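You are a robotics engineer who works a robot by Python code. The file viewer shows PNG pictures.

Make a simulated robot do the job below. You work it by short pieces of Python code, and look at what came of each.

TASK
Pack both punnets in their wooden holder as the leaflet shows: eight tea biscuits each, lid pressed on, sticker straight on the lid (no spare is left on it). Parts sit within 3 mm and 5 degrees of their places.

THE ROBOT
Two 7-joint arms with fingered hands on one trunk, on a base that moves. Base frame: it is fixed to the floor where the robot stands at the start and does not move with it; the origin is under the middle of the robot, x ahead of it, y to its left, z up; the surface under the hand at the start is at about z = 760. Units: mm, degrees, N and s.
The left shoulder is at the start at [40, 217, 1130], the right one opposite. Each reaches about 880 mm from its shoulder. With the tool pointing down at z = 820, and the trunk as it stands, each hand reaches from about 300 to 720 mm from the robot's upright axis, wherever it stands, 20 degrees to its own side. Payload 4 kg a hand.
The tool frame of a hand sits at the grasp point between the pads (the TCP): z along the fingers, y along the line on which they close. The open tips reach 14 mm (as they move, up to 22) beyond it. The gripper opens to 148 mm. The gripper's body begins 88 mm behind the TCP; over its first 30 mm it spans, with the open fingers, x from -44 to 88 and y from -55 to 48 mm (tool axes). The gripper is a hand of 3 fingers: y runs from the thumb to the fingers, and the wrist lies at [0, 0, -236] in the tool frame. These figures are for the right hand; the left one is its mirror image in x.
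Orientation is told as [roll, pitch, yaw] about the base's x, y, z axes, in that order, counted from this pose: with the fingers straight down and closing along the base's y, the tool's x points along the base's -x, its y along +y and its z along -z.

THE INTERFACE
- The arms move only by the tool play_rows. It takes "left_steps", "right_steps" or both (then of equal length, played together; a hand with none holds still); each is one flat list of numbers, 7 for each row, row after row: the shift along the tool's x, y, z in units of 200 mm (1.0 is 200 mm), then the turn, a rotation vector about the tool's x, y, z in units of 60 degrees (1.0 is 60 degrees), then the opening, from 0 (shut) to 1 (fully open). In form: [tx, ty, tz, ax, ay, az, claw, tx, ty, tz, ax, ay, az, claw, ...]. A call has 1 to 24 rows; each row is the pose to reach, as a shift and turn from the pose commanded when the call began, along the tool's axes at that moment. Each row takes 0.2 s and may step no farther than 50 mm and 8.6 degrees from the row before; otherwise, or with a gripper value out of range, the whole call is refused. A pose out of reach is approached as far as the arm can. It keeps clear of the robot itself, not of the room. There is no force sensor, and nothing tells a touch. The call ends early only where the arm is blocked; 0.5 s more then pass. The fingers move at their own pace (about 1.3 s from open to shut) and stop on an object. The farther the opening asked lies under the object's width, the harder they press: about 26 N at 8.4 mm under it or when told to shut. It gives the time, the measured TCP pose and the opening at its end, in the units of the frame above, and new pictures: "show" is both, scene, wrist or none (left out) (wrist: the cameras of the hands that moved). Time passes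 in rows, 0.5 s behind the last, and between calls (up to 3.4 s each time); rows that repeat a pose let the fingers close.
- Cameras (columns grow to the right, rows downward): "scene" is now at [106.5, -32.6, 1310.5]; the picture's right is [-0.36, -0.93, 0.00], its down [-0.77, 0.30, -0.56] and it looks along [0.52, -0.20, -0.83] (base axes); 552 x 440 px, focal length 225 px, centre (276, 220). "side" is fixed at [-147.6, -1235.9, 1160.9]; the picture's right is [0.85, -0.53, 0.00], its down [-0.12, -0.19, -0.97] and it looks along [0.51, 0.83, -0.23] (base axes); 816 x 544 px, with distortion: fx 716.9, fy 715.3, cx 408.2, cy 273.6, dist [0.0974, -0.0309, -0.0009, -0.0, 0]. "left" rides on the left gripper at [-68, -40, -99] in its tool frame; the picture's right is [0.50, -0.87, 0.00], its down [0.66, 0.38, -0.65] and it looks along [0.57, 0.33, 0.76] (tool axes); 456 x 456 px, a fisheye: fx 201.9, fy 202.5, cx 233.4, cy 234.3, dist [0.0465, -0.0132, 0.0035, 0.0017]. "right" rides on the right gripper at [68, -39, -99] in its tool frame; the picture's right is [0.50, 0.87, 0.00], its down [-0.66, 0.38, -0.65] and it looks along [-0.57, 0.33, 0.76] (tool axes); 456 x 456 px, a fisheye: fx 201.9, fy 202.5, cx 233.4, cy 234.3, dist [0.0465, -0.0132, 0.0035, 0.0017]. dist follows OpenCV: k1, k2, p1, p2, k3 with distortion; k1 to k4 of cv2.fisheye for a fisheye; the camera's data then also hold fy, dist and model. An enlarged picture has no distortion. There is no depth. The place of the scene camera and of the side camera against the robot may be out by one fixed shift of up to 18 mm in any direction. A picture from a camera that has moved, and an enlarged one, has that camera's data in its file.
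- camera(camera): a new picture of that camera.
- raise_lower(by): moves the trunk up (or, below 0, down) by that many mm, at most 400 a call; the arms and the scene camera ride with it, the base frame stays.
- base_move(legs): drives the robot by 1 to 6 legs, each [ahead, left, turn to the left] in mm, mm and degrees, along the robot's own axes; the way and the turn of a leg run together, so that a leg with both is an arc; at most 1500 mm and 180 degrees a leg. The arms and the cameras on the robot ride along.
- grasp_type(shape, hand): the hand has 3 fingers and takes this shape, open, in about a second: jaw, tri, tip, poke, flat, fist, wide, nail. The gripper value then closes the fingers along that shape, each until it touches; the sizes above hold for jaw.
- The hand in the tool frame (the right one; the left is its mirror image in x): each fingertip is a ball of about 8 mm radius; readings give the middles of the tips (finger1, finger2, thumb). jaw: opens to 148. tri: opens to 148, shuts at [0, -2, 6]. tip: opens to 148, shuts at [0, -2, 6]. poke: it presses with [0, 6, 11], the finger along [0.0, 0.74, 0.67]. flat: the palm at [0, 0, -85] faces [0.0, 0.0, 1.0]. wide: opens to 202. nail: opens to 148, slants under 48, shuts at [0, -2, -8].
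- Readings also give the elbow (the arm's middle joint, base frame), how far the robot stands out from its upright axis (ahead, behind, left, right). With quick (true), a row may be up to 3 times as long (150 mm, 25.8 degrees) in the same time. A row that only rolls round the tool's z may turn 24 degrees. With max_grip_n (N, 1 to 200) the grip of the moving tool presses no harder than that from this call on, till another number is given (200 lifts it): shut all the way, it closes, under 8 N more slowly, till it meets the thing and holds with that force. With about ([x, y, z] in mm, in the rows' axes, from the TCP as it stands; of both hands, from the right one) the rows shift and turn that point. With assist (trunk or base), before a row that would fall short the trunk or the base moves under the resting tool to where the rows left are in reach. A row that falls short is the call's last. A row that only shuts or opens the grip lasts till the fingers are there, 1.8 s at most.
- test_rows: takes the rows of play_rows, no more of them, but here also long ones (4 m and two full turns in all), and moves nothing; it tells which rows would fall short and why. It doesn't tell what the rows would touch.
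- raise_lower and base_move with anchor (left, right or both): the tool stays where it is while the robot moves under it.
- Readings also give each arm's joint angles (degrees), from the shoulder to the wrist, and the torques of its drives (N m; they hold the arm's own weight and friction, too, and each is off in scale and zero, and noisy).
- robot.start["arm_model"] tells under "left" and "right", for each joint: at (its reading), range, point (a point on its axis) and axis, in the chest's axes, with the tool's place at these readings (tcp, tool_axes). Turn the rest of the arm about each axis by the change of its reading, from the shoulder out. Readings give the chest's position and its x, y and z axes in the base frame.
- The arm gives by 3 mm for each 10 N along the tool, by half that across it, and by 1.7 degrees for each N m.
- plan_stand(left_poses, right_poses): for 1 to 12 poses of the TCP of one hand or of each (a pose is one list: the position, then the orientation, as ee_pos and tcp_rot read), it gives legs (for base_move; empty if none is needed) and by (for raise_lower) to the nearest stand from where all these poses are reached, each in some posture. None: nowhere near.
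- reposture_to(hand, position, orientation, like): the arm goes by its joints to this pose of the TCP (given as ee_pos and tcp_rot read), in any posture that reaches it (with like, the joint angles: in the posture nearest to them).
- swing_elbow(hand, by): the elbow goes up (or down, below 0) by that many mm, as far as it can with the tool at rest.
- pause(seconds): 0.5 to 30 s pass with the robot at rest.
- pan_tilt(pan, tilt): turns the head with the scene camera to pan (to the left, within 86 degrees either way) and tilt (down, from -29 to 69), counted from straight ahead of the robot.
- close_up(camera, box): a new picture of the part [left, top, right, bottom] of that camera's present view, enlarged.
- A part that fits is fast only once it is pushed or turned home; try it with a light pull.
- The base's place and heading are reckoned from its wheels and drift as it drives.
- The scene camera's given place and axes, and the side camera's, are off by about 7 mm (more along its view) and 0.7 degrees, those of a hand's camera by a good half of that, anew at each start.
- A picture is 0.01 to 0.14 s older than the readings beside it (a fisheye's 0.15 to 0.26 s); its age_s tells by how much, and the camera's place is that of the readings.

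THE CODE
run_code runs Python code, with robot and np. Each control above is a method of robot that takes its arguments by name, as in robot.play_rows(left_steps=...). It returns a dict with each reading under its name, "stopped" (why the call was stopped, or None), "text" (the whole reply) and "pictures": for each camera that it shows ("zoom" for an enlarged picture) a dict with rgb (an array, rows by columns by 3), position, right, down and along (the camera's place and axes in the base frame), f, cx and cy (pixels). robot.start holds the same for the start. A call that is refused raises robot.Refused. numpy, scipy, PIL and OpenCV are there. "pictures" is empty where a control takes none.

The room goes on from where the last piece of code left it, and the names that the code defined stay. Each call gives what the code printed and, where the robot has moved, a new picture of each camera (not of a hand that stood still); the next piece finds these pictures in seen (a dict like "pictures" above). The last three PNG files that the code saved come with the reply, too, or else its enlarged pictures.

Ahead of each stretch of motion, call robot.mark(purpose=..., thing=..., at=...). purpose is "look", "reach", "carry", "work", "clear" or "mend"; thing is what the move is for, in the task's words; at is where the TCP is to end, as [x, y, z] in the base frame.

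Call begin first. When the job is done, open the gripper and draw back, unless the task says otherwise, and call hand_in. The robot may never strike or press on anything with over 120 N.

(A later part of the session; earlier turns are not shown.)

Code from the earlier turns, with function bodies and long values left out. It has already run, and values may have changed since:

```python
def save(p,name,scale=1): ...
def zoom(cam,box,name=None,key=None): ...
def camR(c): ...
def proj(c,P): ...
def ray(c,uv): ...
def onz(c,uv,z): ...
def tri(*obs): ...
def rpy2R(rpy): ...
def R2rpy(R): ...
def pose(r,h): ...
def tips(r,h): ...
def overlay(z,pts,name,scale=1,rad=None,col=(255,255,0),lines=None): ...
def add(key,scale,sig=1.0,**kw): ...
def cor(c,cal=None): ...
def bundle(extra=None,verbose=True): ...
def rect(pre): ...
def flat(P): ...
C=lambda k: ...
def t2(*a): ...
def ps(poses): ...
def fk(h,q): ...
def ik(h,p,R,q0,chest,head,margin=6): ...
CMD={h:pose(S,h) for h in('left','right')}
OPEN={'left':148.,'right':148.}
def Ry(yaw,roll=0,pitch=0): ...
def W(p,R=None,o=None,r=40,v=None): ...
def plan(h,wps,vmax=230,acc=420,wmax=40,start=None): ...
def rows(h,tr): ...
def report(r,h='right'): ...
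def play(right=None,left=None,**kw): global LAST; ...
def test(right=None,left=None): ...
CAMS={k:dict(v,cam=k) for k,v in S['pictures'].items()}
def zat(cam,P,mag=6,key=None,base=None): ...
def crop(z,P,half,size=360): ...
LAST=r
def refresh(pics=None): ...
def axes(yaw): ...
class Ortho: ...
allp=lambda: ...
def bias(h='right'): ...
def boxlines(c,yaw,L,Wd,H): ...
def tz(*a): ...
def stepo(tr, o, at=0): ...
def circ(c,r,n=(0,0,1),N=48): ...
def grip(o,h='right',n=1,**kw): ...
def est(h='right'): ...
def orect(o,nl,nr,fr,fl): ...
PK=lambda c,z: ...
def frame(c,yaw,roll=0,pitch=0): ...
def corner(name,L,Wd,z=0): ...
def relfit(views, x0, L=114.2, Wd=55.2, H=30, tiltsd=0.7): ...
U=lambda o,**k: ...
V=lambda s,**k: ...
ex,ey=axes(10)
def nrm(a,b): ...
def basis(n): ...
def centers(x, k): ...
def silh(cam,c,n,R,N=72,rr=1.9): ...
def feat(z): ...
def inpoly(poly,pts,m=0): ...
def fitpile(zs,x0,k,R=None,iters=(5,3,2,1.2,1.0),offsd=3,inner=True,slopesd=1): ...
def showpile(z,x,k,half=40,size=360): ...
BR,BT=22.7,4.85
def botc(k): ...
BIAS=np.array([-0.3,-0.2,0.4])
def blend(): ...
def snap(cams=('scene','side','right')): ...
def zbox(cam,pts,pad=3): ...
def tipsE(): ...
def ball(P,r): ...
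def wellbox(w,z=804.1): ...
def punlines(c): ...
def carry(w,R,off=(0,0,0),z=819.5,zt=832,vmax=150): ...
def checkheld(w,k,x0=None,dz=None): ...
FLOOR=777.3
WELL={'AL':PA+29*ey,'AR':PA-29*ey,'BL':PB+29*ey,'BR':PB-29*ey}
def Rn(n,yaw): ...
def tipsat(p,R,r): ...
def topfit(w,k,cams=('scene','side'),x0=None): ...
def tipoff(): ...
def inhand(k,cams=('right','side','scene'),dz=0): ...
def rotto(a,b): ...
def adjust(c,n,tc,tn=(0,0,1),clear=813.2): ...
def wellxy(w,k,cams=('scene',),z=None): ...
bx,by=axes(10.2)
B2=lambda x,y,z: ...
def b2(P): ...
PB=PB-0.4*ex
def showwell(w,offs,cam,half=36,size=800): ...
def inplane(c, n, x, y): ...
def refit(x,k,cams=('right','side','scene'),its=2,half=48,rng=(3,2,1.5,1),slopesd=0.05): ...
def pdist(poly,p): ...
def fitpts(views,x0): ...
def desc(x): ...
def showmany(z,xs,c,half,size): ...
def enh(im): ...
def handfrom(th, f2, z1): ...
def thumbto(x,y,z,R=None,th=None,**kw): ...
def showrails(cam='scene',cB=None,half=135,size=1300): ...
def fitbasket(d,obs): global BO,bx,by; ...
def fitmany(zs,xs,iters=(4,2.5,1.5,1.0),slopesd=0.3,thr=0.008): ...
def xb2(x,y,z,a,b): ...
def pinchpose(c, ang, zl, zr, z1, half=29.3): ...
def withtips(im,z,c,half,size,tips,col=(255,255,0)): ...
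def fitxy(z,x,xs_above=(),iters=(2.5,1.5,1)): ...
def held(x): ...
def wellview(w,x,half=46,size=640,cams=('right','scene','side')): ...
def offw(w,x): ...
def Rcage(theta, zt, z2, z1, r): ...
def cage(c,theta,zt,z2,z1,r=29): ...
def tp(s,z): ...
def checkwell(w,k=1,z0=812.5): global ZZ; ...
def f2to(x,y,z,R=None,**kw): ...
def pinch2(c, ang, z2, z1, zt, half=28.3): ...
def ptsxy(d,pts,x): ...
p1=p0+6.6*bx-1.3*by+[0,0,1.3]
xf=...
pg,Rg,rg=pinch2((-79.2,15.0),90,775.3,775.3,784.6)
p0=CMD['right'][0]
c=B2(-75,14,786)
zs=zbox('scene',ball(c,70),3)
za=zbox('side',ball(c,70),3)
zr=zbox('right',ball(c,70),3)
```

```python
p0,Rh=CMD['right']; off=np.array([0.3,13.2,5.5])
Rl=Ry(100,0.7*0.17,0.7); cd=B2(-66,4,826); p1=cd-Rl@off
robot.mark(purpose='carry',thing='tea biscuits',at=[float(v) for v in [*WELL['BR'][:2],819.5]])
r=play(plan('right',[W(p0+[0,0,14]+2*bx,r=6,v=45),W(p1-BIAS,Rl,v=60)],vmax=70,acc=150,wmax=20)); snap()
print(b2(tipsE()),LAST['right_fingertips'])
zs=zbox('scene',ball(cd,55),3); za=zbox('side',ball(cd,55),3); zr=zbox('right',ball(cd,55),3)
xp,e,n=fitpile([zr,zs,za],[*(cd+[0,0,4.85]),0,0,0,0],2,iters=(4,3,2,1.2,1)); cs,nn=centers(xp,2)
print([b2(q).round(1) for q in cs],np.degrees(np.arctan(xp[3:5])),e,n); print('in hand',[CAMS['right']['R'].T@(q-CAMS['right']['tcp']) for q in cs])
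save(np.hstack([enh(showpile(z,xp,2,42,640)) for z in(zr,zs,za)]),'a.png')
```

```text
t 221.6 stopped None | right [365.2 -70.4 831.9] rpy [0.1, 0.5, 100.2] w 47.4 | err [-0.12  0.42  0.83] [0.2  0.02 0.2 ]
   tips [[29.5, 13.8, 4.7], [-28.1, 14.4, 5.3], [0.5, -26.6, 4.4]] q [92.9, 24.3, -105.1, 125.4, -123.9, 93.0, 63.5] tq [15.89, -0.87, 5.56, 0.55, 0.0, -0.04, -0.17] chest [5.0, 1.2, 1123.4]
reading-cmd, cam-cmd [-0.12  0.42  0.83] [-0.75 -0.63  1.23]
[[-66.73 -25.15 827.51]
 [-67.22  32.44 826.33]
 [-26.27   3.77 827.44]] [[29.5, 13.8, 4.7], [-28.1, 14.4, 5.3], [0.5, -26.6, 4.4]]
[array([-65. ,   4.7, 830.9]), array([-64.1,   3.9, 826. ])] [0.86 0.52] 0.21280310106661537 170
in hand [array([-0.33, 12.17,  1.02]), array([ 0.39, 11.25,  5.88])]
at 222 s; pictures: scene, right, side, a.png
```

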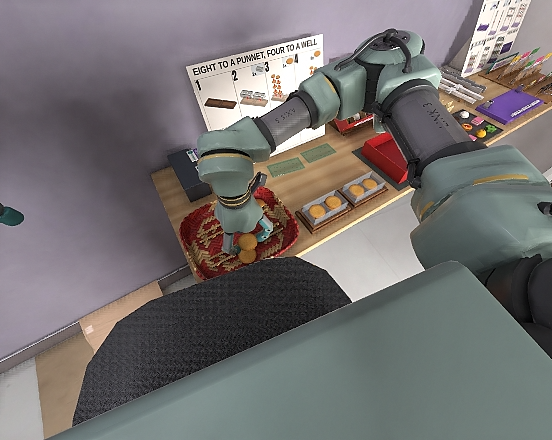

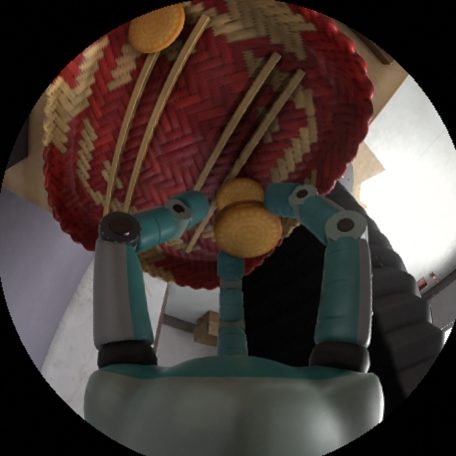

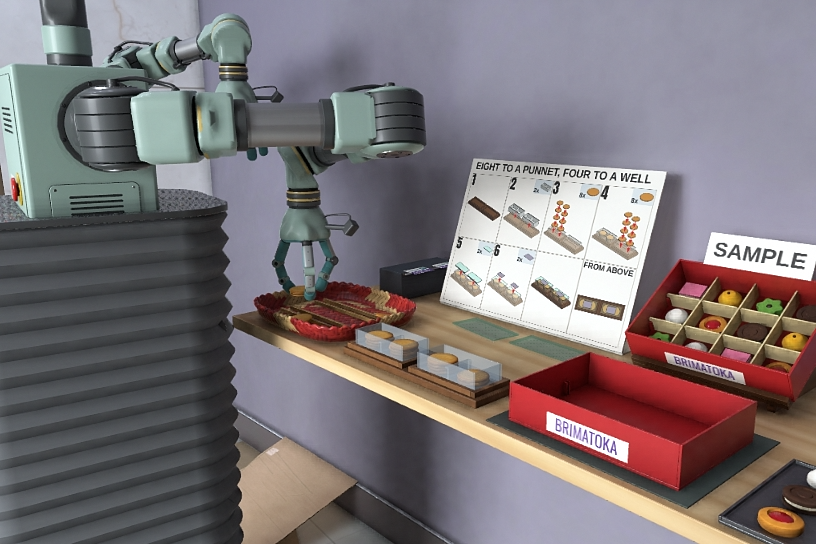

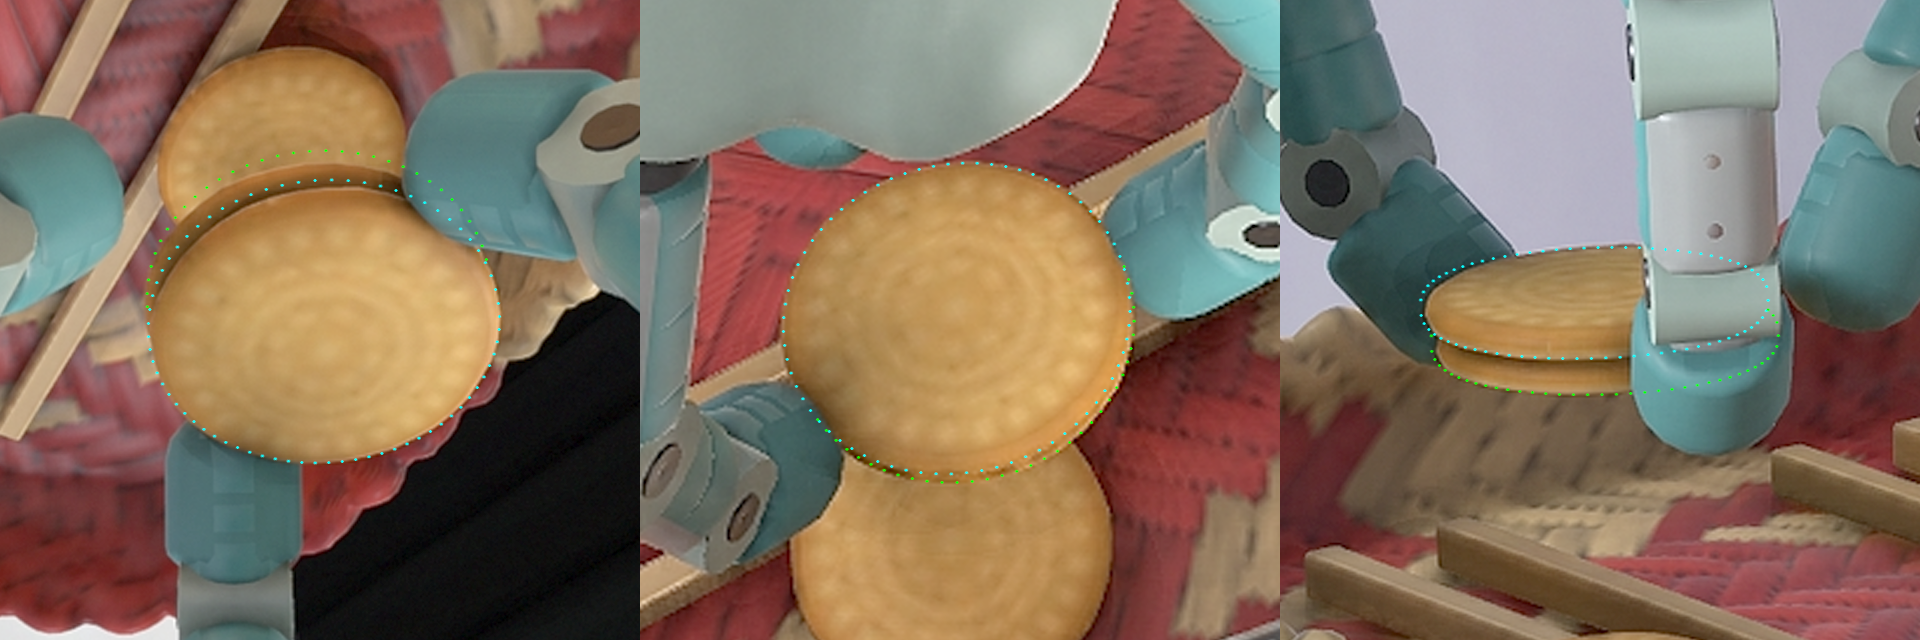

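```python
off=np.array([0.0,11.7,5.9]); Rl=CMD['right'][1]
tgt=np.array([*(WELL['BR']+1.3*ex)[:2],812.6])-Rl@off
robot.mark(purpose='carry',thing='tea biscuits',at=[float(v) for v in tgt])
r=play(plan('right',[W(tgt+[0,0,13]-BIAS,r=12),W(tgt-BIAS,v=45)],vmax=150,acc=280)); snap()
print(LAST['right_fingertips'],tipsE()[:,2])
xh=checkheld('BR',2,x0=np.array([*(WELL['BR']+1.3*ex)[:2],817.4,0,0,0,0]))
```

```text
t 226.5 stopped None | right [ 443.8 -483.6  818.3] rpy [0.1, 0.5, 100.2] w 47.4 | err [ 0.36 -0.01  0.22] [0.2  0.02 0.2 ]
   tips [[29.5, 13.8, 4.7], [-28.1, 14.4, 5.3], [0.5, -26.6, 4.4]] q [104.5, 70.8, -122.2, 95.0, -111.8, 84.5, -12.1] tq [12.23, -3.56, 6.1, 0.23, -0.18, 0.03, -0.04] chest [4.3, -0.6, 1122.6]
reading-cmd, cam-cmd [ 0.36 -0.01  0.22] [-0.11  1.12  1.19]
[[29.5, 13.8, 4.7], [-28.1, 14.4, 5.3], [0.5, -26.6, 4.4]] [814.28 813.15 814.23]
  off well 0.2 2.0 z 816.9
  off well 1.5 1.9 z 812.1
  tilt [-0.06  0.5 ] fit 0.13 178 in hand [-11.97  -0.74  -6.62]
at 227 s; pictures: scene, right, side, a.png, b.png
```

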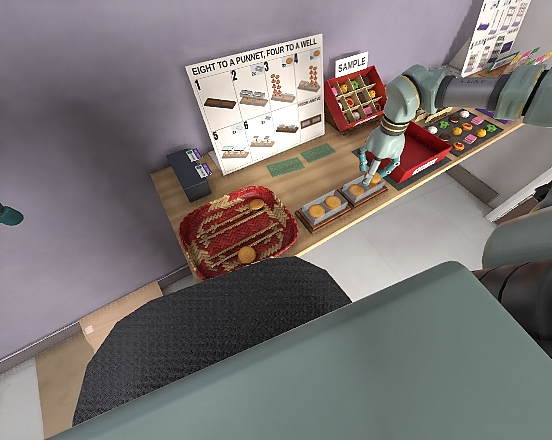

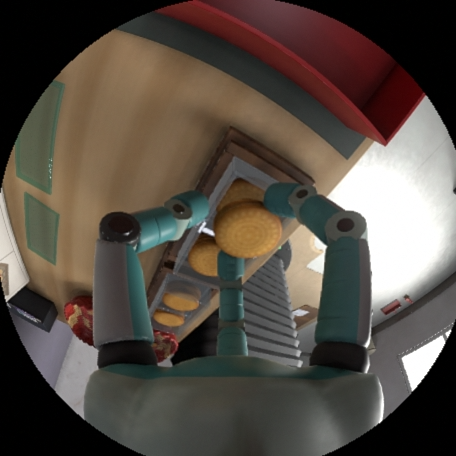

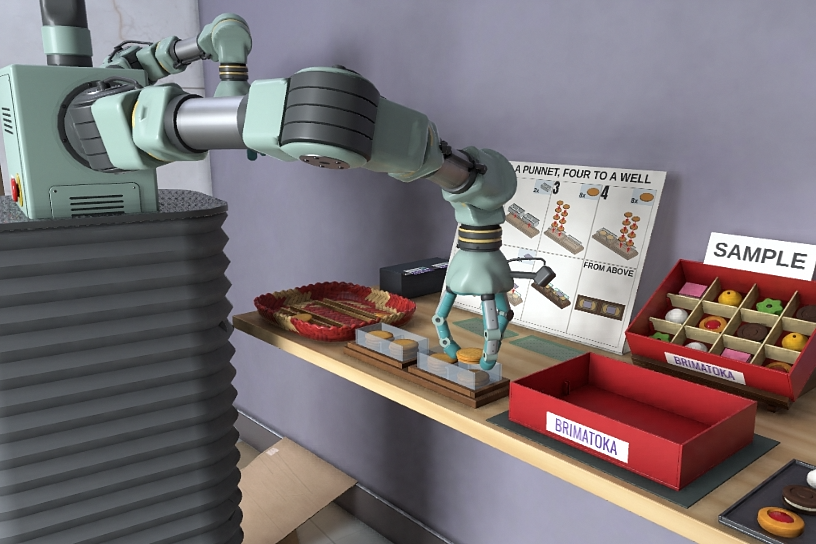

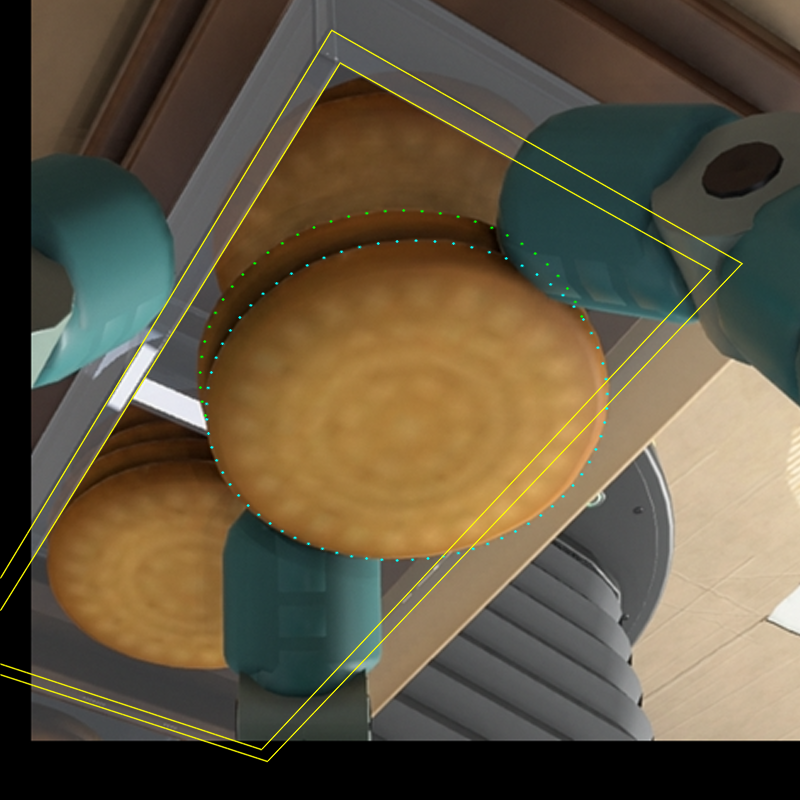

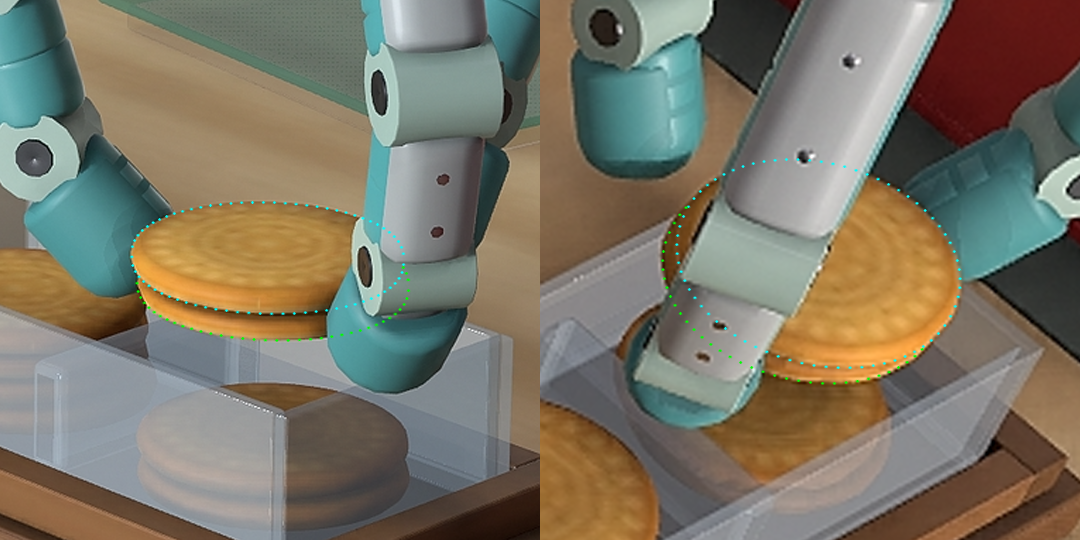

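```python
p0,Rh=CMD['right']; p1=p0+0.8*ex-1.9*ey
robot.mark(purpose='carry',thing='tea biscuits',at=[float(v) for v in p1])
r=play([(p1,Rh,OPEN['right'])]*2)
robot.mark(purpose='clear',thing='tea biscuits',at=[float(v) for v in p1])
r=grip(58); snap()
im=wellxy('BR',4,cams=('scene','right')); im2=wellxy('BL',4,cams=('scene','right'))
save(np.hstack([showwell('BR',[],c_,size=620) for c_ in('right','scene','side')]),'a.png')
save(np.hstack([showwell('BL',[],c_,size=620) for c_ in('right','scene','side')]),'b.png')
```

```text
t 227.1 stopped None | right [ 443.8 -485.9  817.7] rpy [0.1, 0.5, 100.2] w 47.4 | err [-0.76 -0.58 -0.38] [0.2  0.02 0.2 ]
   tips [[29.5, 13.8, 4.7], [-28.1, 14.4, 5.3], [0.5, -26.6, 4.4]] q [104.4, 70.7, -122.2, 94.4, -111.6, 84.4, -12.6] tq [11.39, -4.6, 6.17, -0.32, -0.03, -0.07, -0.15] chest [4.4, -0.7, 1122.6]
t 228.0 stopped None | right [ 443.8 -485.9  817.8] rpy [0.1, 0.5, 100.2] w 58.2 | err [-0.76 -0.58 -0.28] [0.2  0.02 0.2 ]
   tips [[32.0, 19.0, 5.9], [-31.4, 19.1, 5.5], [-0.3, -35.6, 5.8]] q [104.4, 70.7, -122.2, 94.4, -111.6, 84.4, -12.6] tq [11.93, -4.26, 5.95, -0.09, -0.11, -0.05, -0.11] chest [4.3, -0.6, 1122.6]
reading-cmd, cam-cmd [-0.76 -0.58 -0.28] [-0.3  -1.61 -0.4 ]
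well BR biscuit 4 offset -0.3 0.2 rms 0.42 33
well BL biscuit 4 offset -0.4 -0.2 rms 0.34 33
at 228 s; pictures: scene, right, side, a.png, b.png
```

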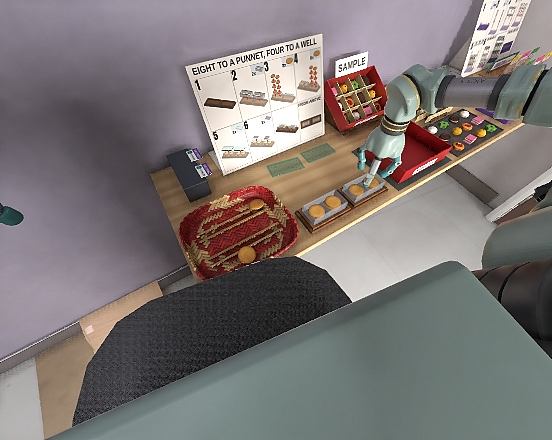

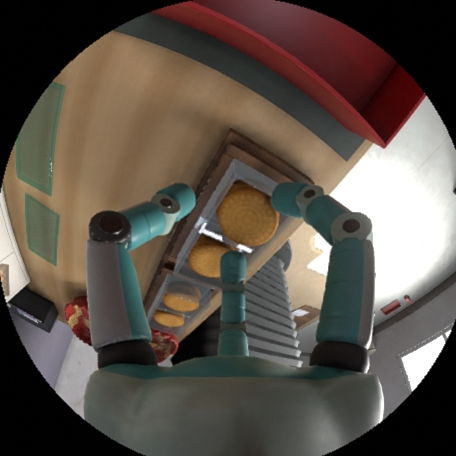

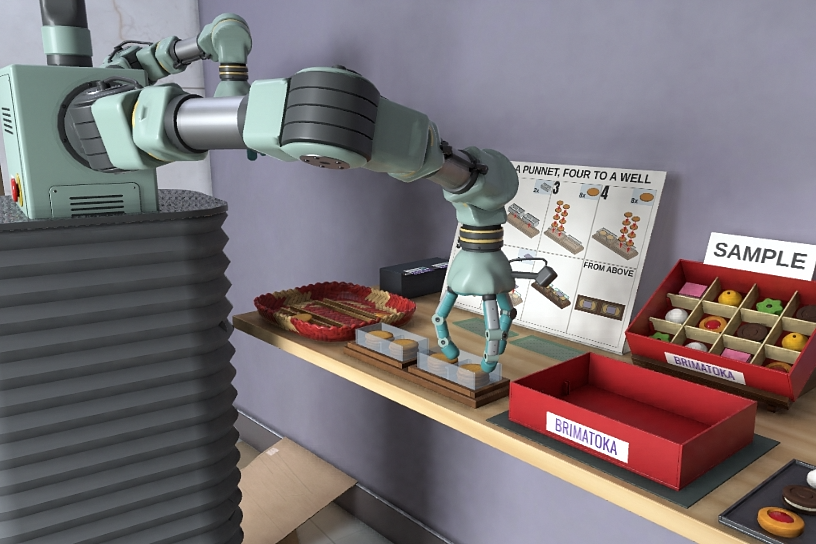

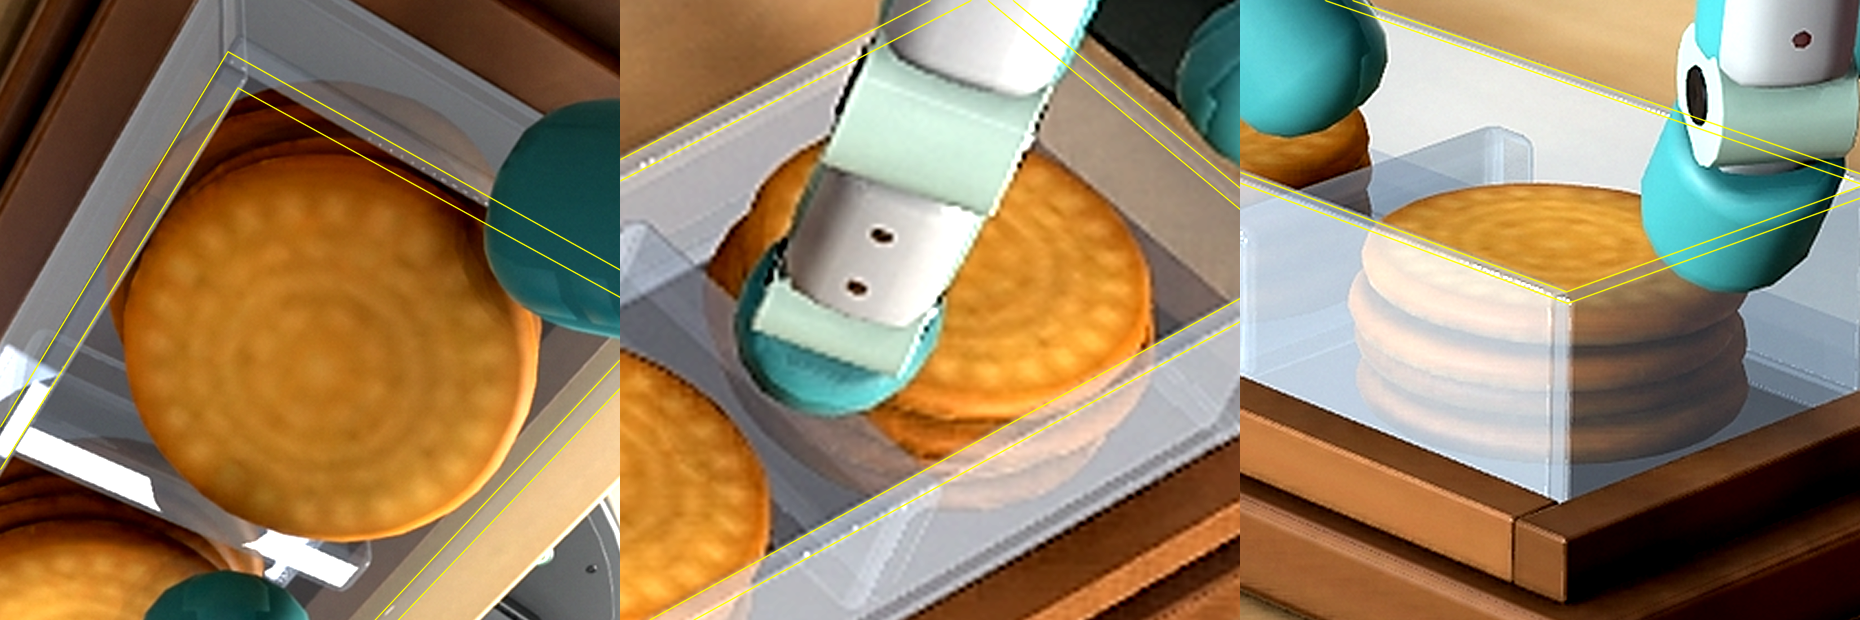

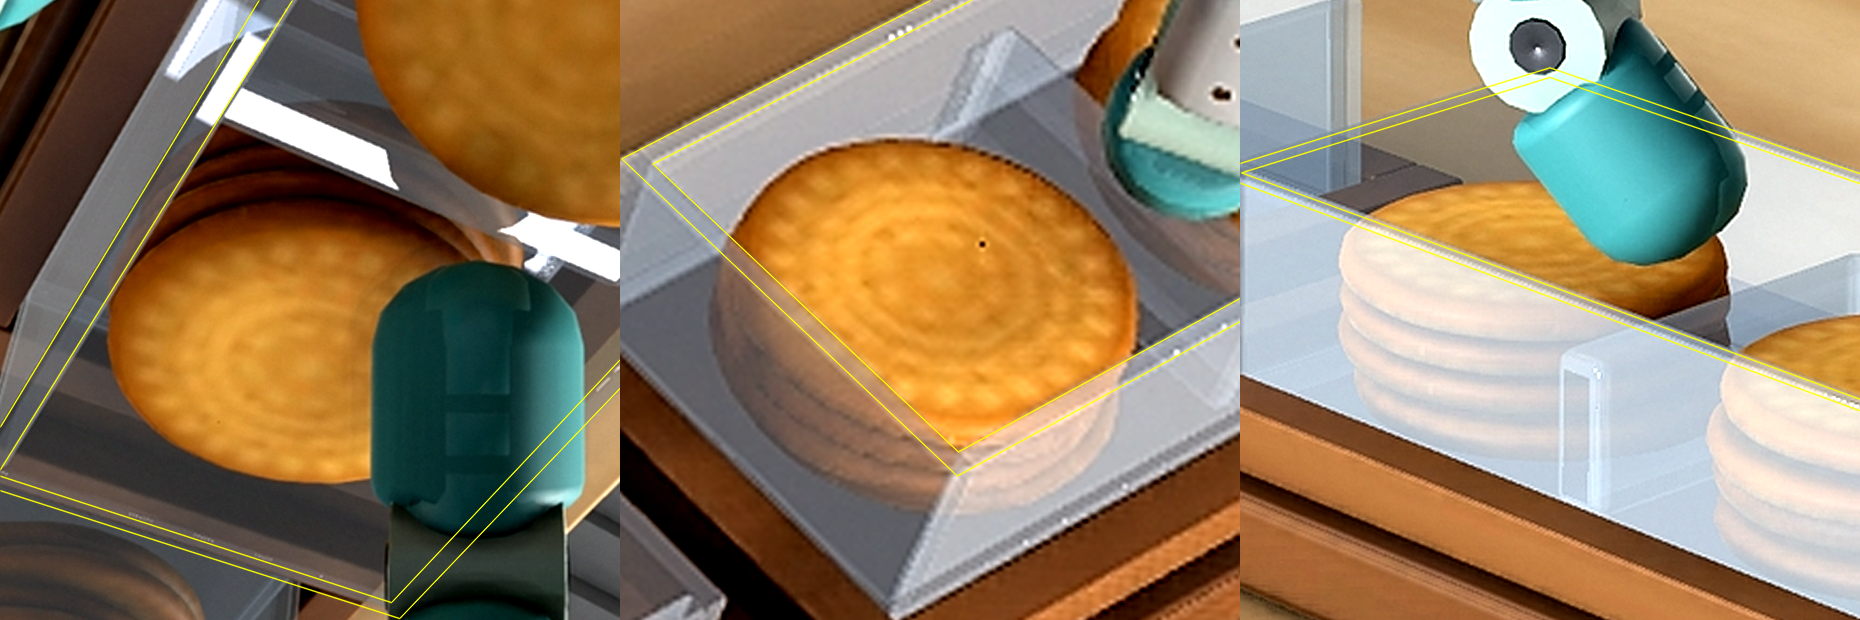

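```python
def wellcrop(w,cam,half=36,size=620):
    c=np.array([*WELL[w][:2],788]); z=zbox(cam,ball(c,half+8)); return z,crop(z,c,half,size)
(zr,dr),(zs,ds_),(za,da_)=[wellcrop('BL',k) for k in('right','scene','side')]
x0=np.array([*WELL['BL'][:2],FLOOR+3.5*BT,0,0])
pr=[(108,335),(125,280),(190,225),(290,198),(380,207),(450,245),(140,420),(220,468),(320,483)]
ps=[(115,240),(160,180),(260,140),(350,150),(450,205),(505,275),(518,320)]
pa=[(100,255),(130,215),(200,190),(270,182),(470,232),(488,270)]
x,e=fitpts([(dr,pr),(ds_,ps),(da_,pa)],x0); print('all',offw('BL',x),e)
for nm,d,p in(('hand',dr,pr),('scene',ds_,ps),('side',da_,pa)):
    y,e=ptsxy(d,p,[*x[:3],0,0]); print(nm,offw('BL',y),round(e,2))
ims=[]
for w in('AL','AR','BL','BR'):
    zs,_=wellcrop(w,'scene'); za,_=wellcrop(w,'side')
    x0=np.array([*WELL[w][:2],FLOOR+3.5*BT,0,0]); 
    if w=='BL': x0[:2]=x[:2]
    import io,contextlib
    with contextlib.redirect_stdout(io.StringIO()): y,=fitmany([zs,za],[x0],iters=(2.5,1.5,1),slopesd=0.005)
    print(w,offw(w,y)); c=np.array([*WELL[w][:2],790])
    ims.append(np.vstack([showmany(z,[y],c,33,480) for z in(zs,za)]))
save(np.hstack(ims),'a.png')
```

```text
all off well -0.9 1.8 z 792.6 tilt [-1.7 -1.9] 0.24058632821973652
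hand off well -1.0 1.7 z 792.6 tilt [0. 0.] 0.25
scene off well -0.6 2.1 z 792.6 tilt [0. 0.] 0.26
side off well 0.6 3.5 z 792.6 tilt [0. 0.] 0.14
AL off well -1.2 0.6 z 793.7 tilt [ 0.1 -0.5]
AR off well 0.1 0.4 z 793.8 tilt [0.1 2.1]
BL off well -0.8 2.5 z 793.5 tilt [2.2 0.1]
BR off well 0.5 -0.6 z 793.6 tilt [ 2.6 -0.3]
at 228 s; pictures: a.png
```

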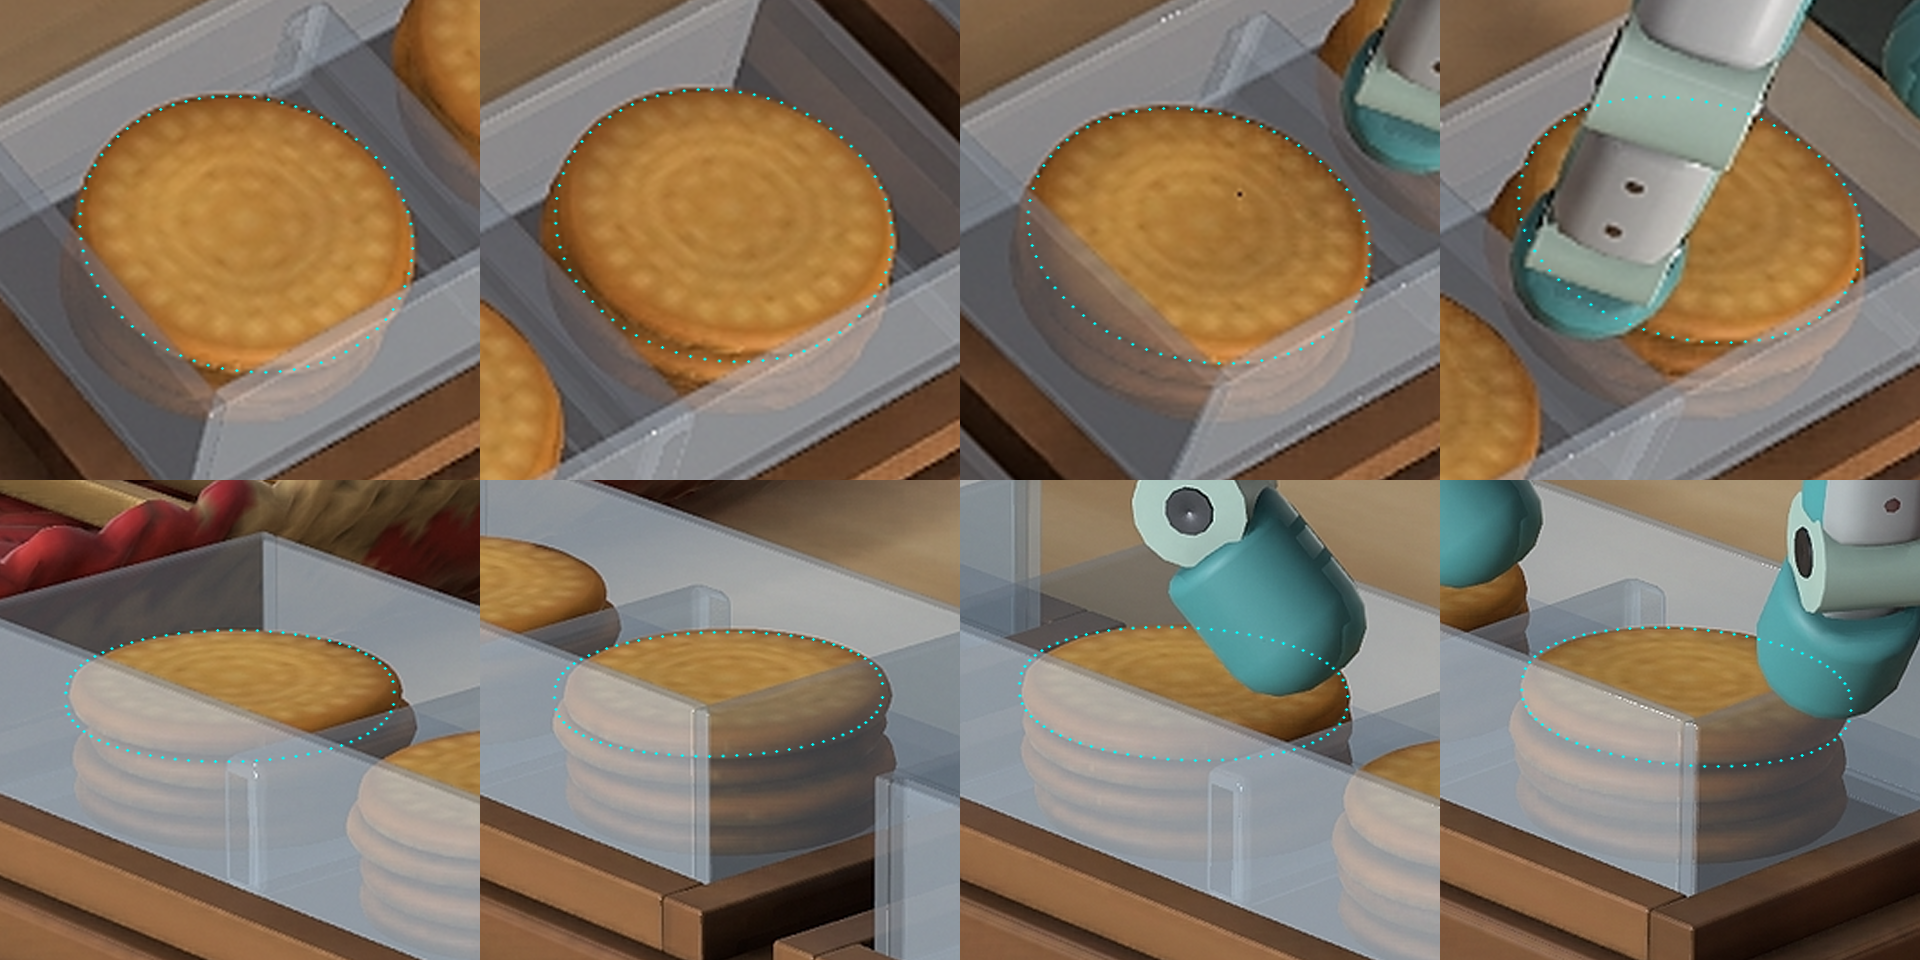

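```python
def Rtips(yaw,zt,z2,z1,r):
    a=np.radians(yaw-90+np.array([0,120,240])); s=np.linalg.lstsq(np.c_[np.cos(a)*r,np.sin(a)*r,np.ones(3)],np.array([zt,z2,z1]),rcond=None)[0]
    return Rn([-s[0],-s[1],1],yaw)
Rq=Rtips(100,809,803,810,37); F2=np.array([-31.4,19.1,5.6])
def f2w(dx,dy,z,**kw): return W(np.array([*(WELL['BL']+dx*ex+dy*ey)[:2],z])-Rq@F2-BIAS,Rq,**kw)
zf=793.8+2.43+6.9
wps=[W(CMD['right'][0]+[0,0,5],r=4,v=40),f2w(-0.8,2.5,817,r=4),f2w(-0.8,2.5,zf,r=0,v=20)]
tr=plan('right',wps,vmax=70,acc=180); tr+=plan('right',[f2w(-0.2,0.0,zf,v=8)],vmax=20,acc=60,start=tr[-1])
for p,R,o in tr: print((np.array([[ (t-PB)@ex,(t-PB)@ey,t[2]] for t in tipsat(p+BIAS,R,37)])).round(0).tolist())
robot.mark(purpose='mend',thing='tea biscuit',at=[float(v) for v in tr[-1][0]])
r=play(tr); snap(); print(tipsE()[:,2])
(zr,dr),(zs,ds_),(za,da_)=[wellcrop('BL',k) for k in('right','scene','side')]
save(np.hstack([showwell('BL',[(0,0)]*4,c_,size=620) for c_ in('right','scene','side')]),'b.png')
```

```text
[[-5.0, -63.0, 816.0], [-5.0, 1.0, 815.0], [51.0, -31.0, 816.0]]
[[-4.0, -55.0, 820.0], [-3.0, 9.0, 817.0], [52.0, -23.0, 819.0]]
[[-2.0, -42.0, 822.0], [-2.0, 22.0, 817.0], [54.0, -10.0, 821.0]]
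[[-1.0, -34.0, 823.0], [-0.0, 30.0, 816.0], [55.0, -2.0, 822.0]]
[[-0.0, -32.0, 820.0], [-0.0, 32.0, 813.0], [55.0, 0.0, 819.0]]
[[-0.0, -32.0, 816.0], [-0.0, 32.0, 809.0], [55.0, 0.0, 815.0]]
[[-0.0, -32.0, 812.0], [-0.0, 32.0, 805.0], [55.0, 0.0, 811.0]]
[[-0.0, -32.0, 810.0], [-0.0, 32.0, 803.0], [55.0, 0.0, 809.0]]
[[-0.0, -32.0, 810.0], [-0.0, 31.0, 803.0], [55.0, -0.0, 809.0]]
[[0.0, -33.0, 810.0], [0.0, 30.0, 803.0], [56.0, -1.0, 809.0]]
[[0.0, -34.0, 810.0], [0.0, 30.0, 803.0], [56.0, -2.0, 809.0]]
t 230.7 stopped None | right [ 444.  -455.7  812.9] rpy [-2.4, 6.0, 100.1] w 58.3 | err [-0.14 -0.03  0.35] [0.19 0.21 0.22]
   tips [[32.0, 19.0, 5.9], [-32.6, 17.6, 6.7], [-0.3, -35.6, 5.8]] q [103.5, 69.7, -121.9, 104.0, -121.0, 83.3, 1.2] tq [11.24, -3.49, 5.47, -0.23, -0.18, -0.12, -0.15] chest [4.1, -0.3, 1122.7]
reading-cmd, cam-cmd [-0.14 -0.03  0.35] [0.25 0.34 1.45]
[809.96 802.49 808.98]
at 232 s; pictures: scene, right, side, b.png
```

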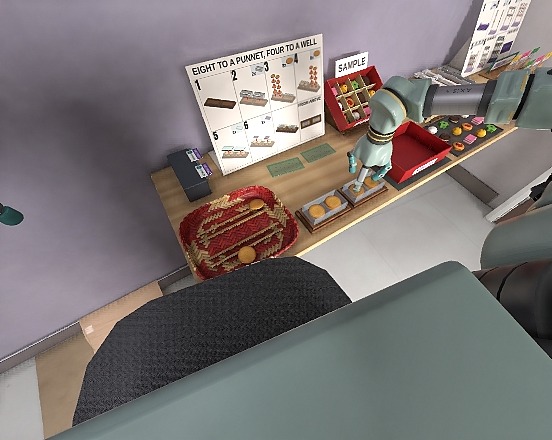

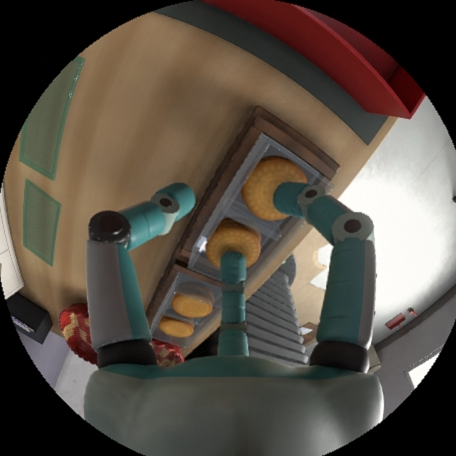

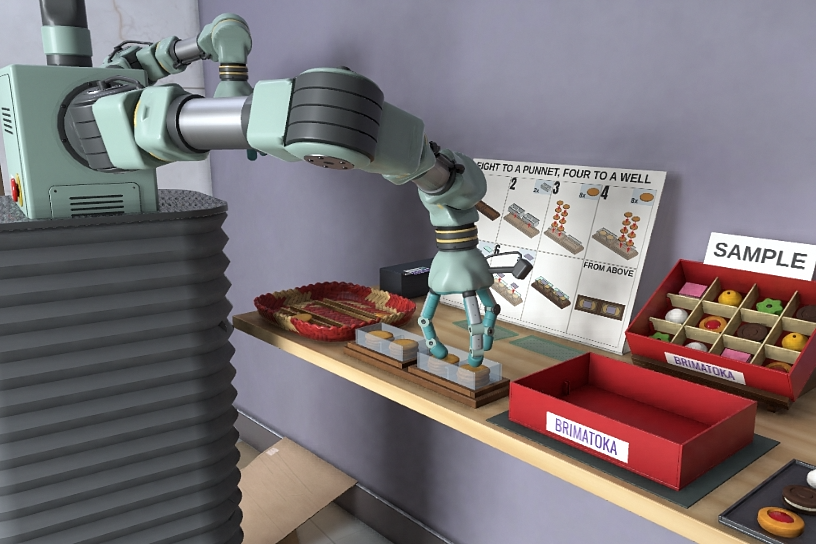

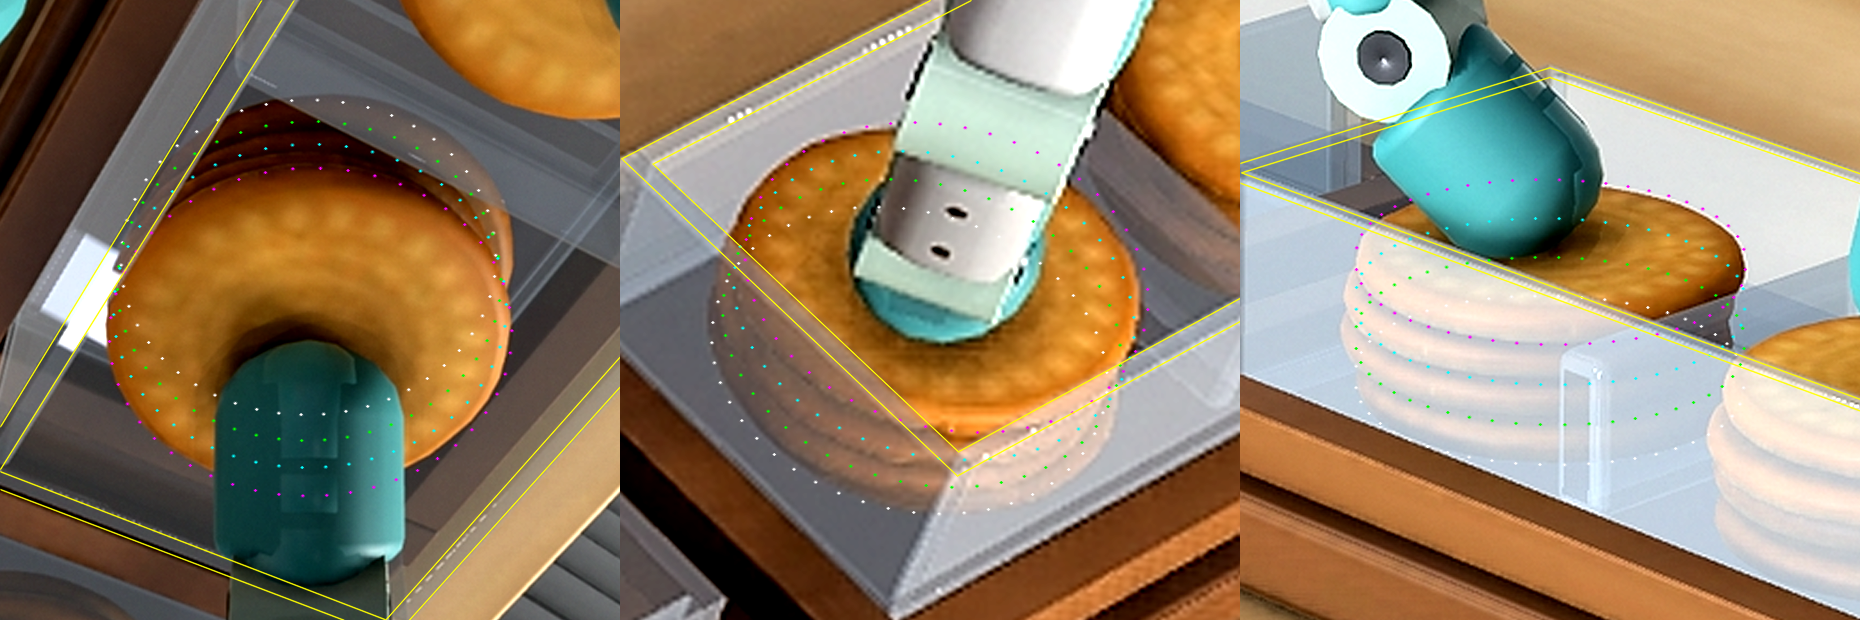

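```python
z=robot.close_up(camera='scene',box=[205,95,330,180])['pictures']['zoom']; save(z,'a.png',1500/z['rgb'].shape[1])
c=np.array([621,-350,767.]); zs=zbox('scene',ball(c,150),3); zr=zbox('right',ball(c,150),3)
save(np.hstack([enh(crop(z,c,135,900)['rgb']) for z in(zs,zr)]),'b.png')
```

```text
at 232 s; pictures: a.png, b.png
```

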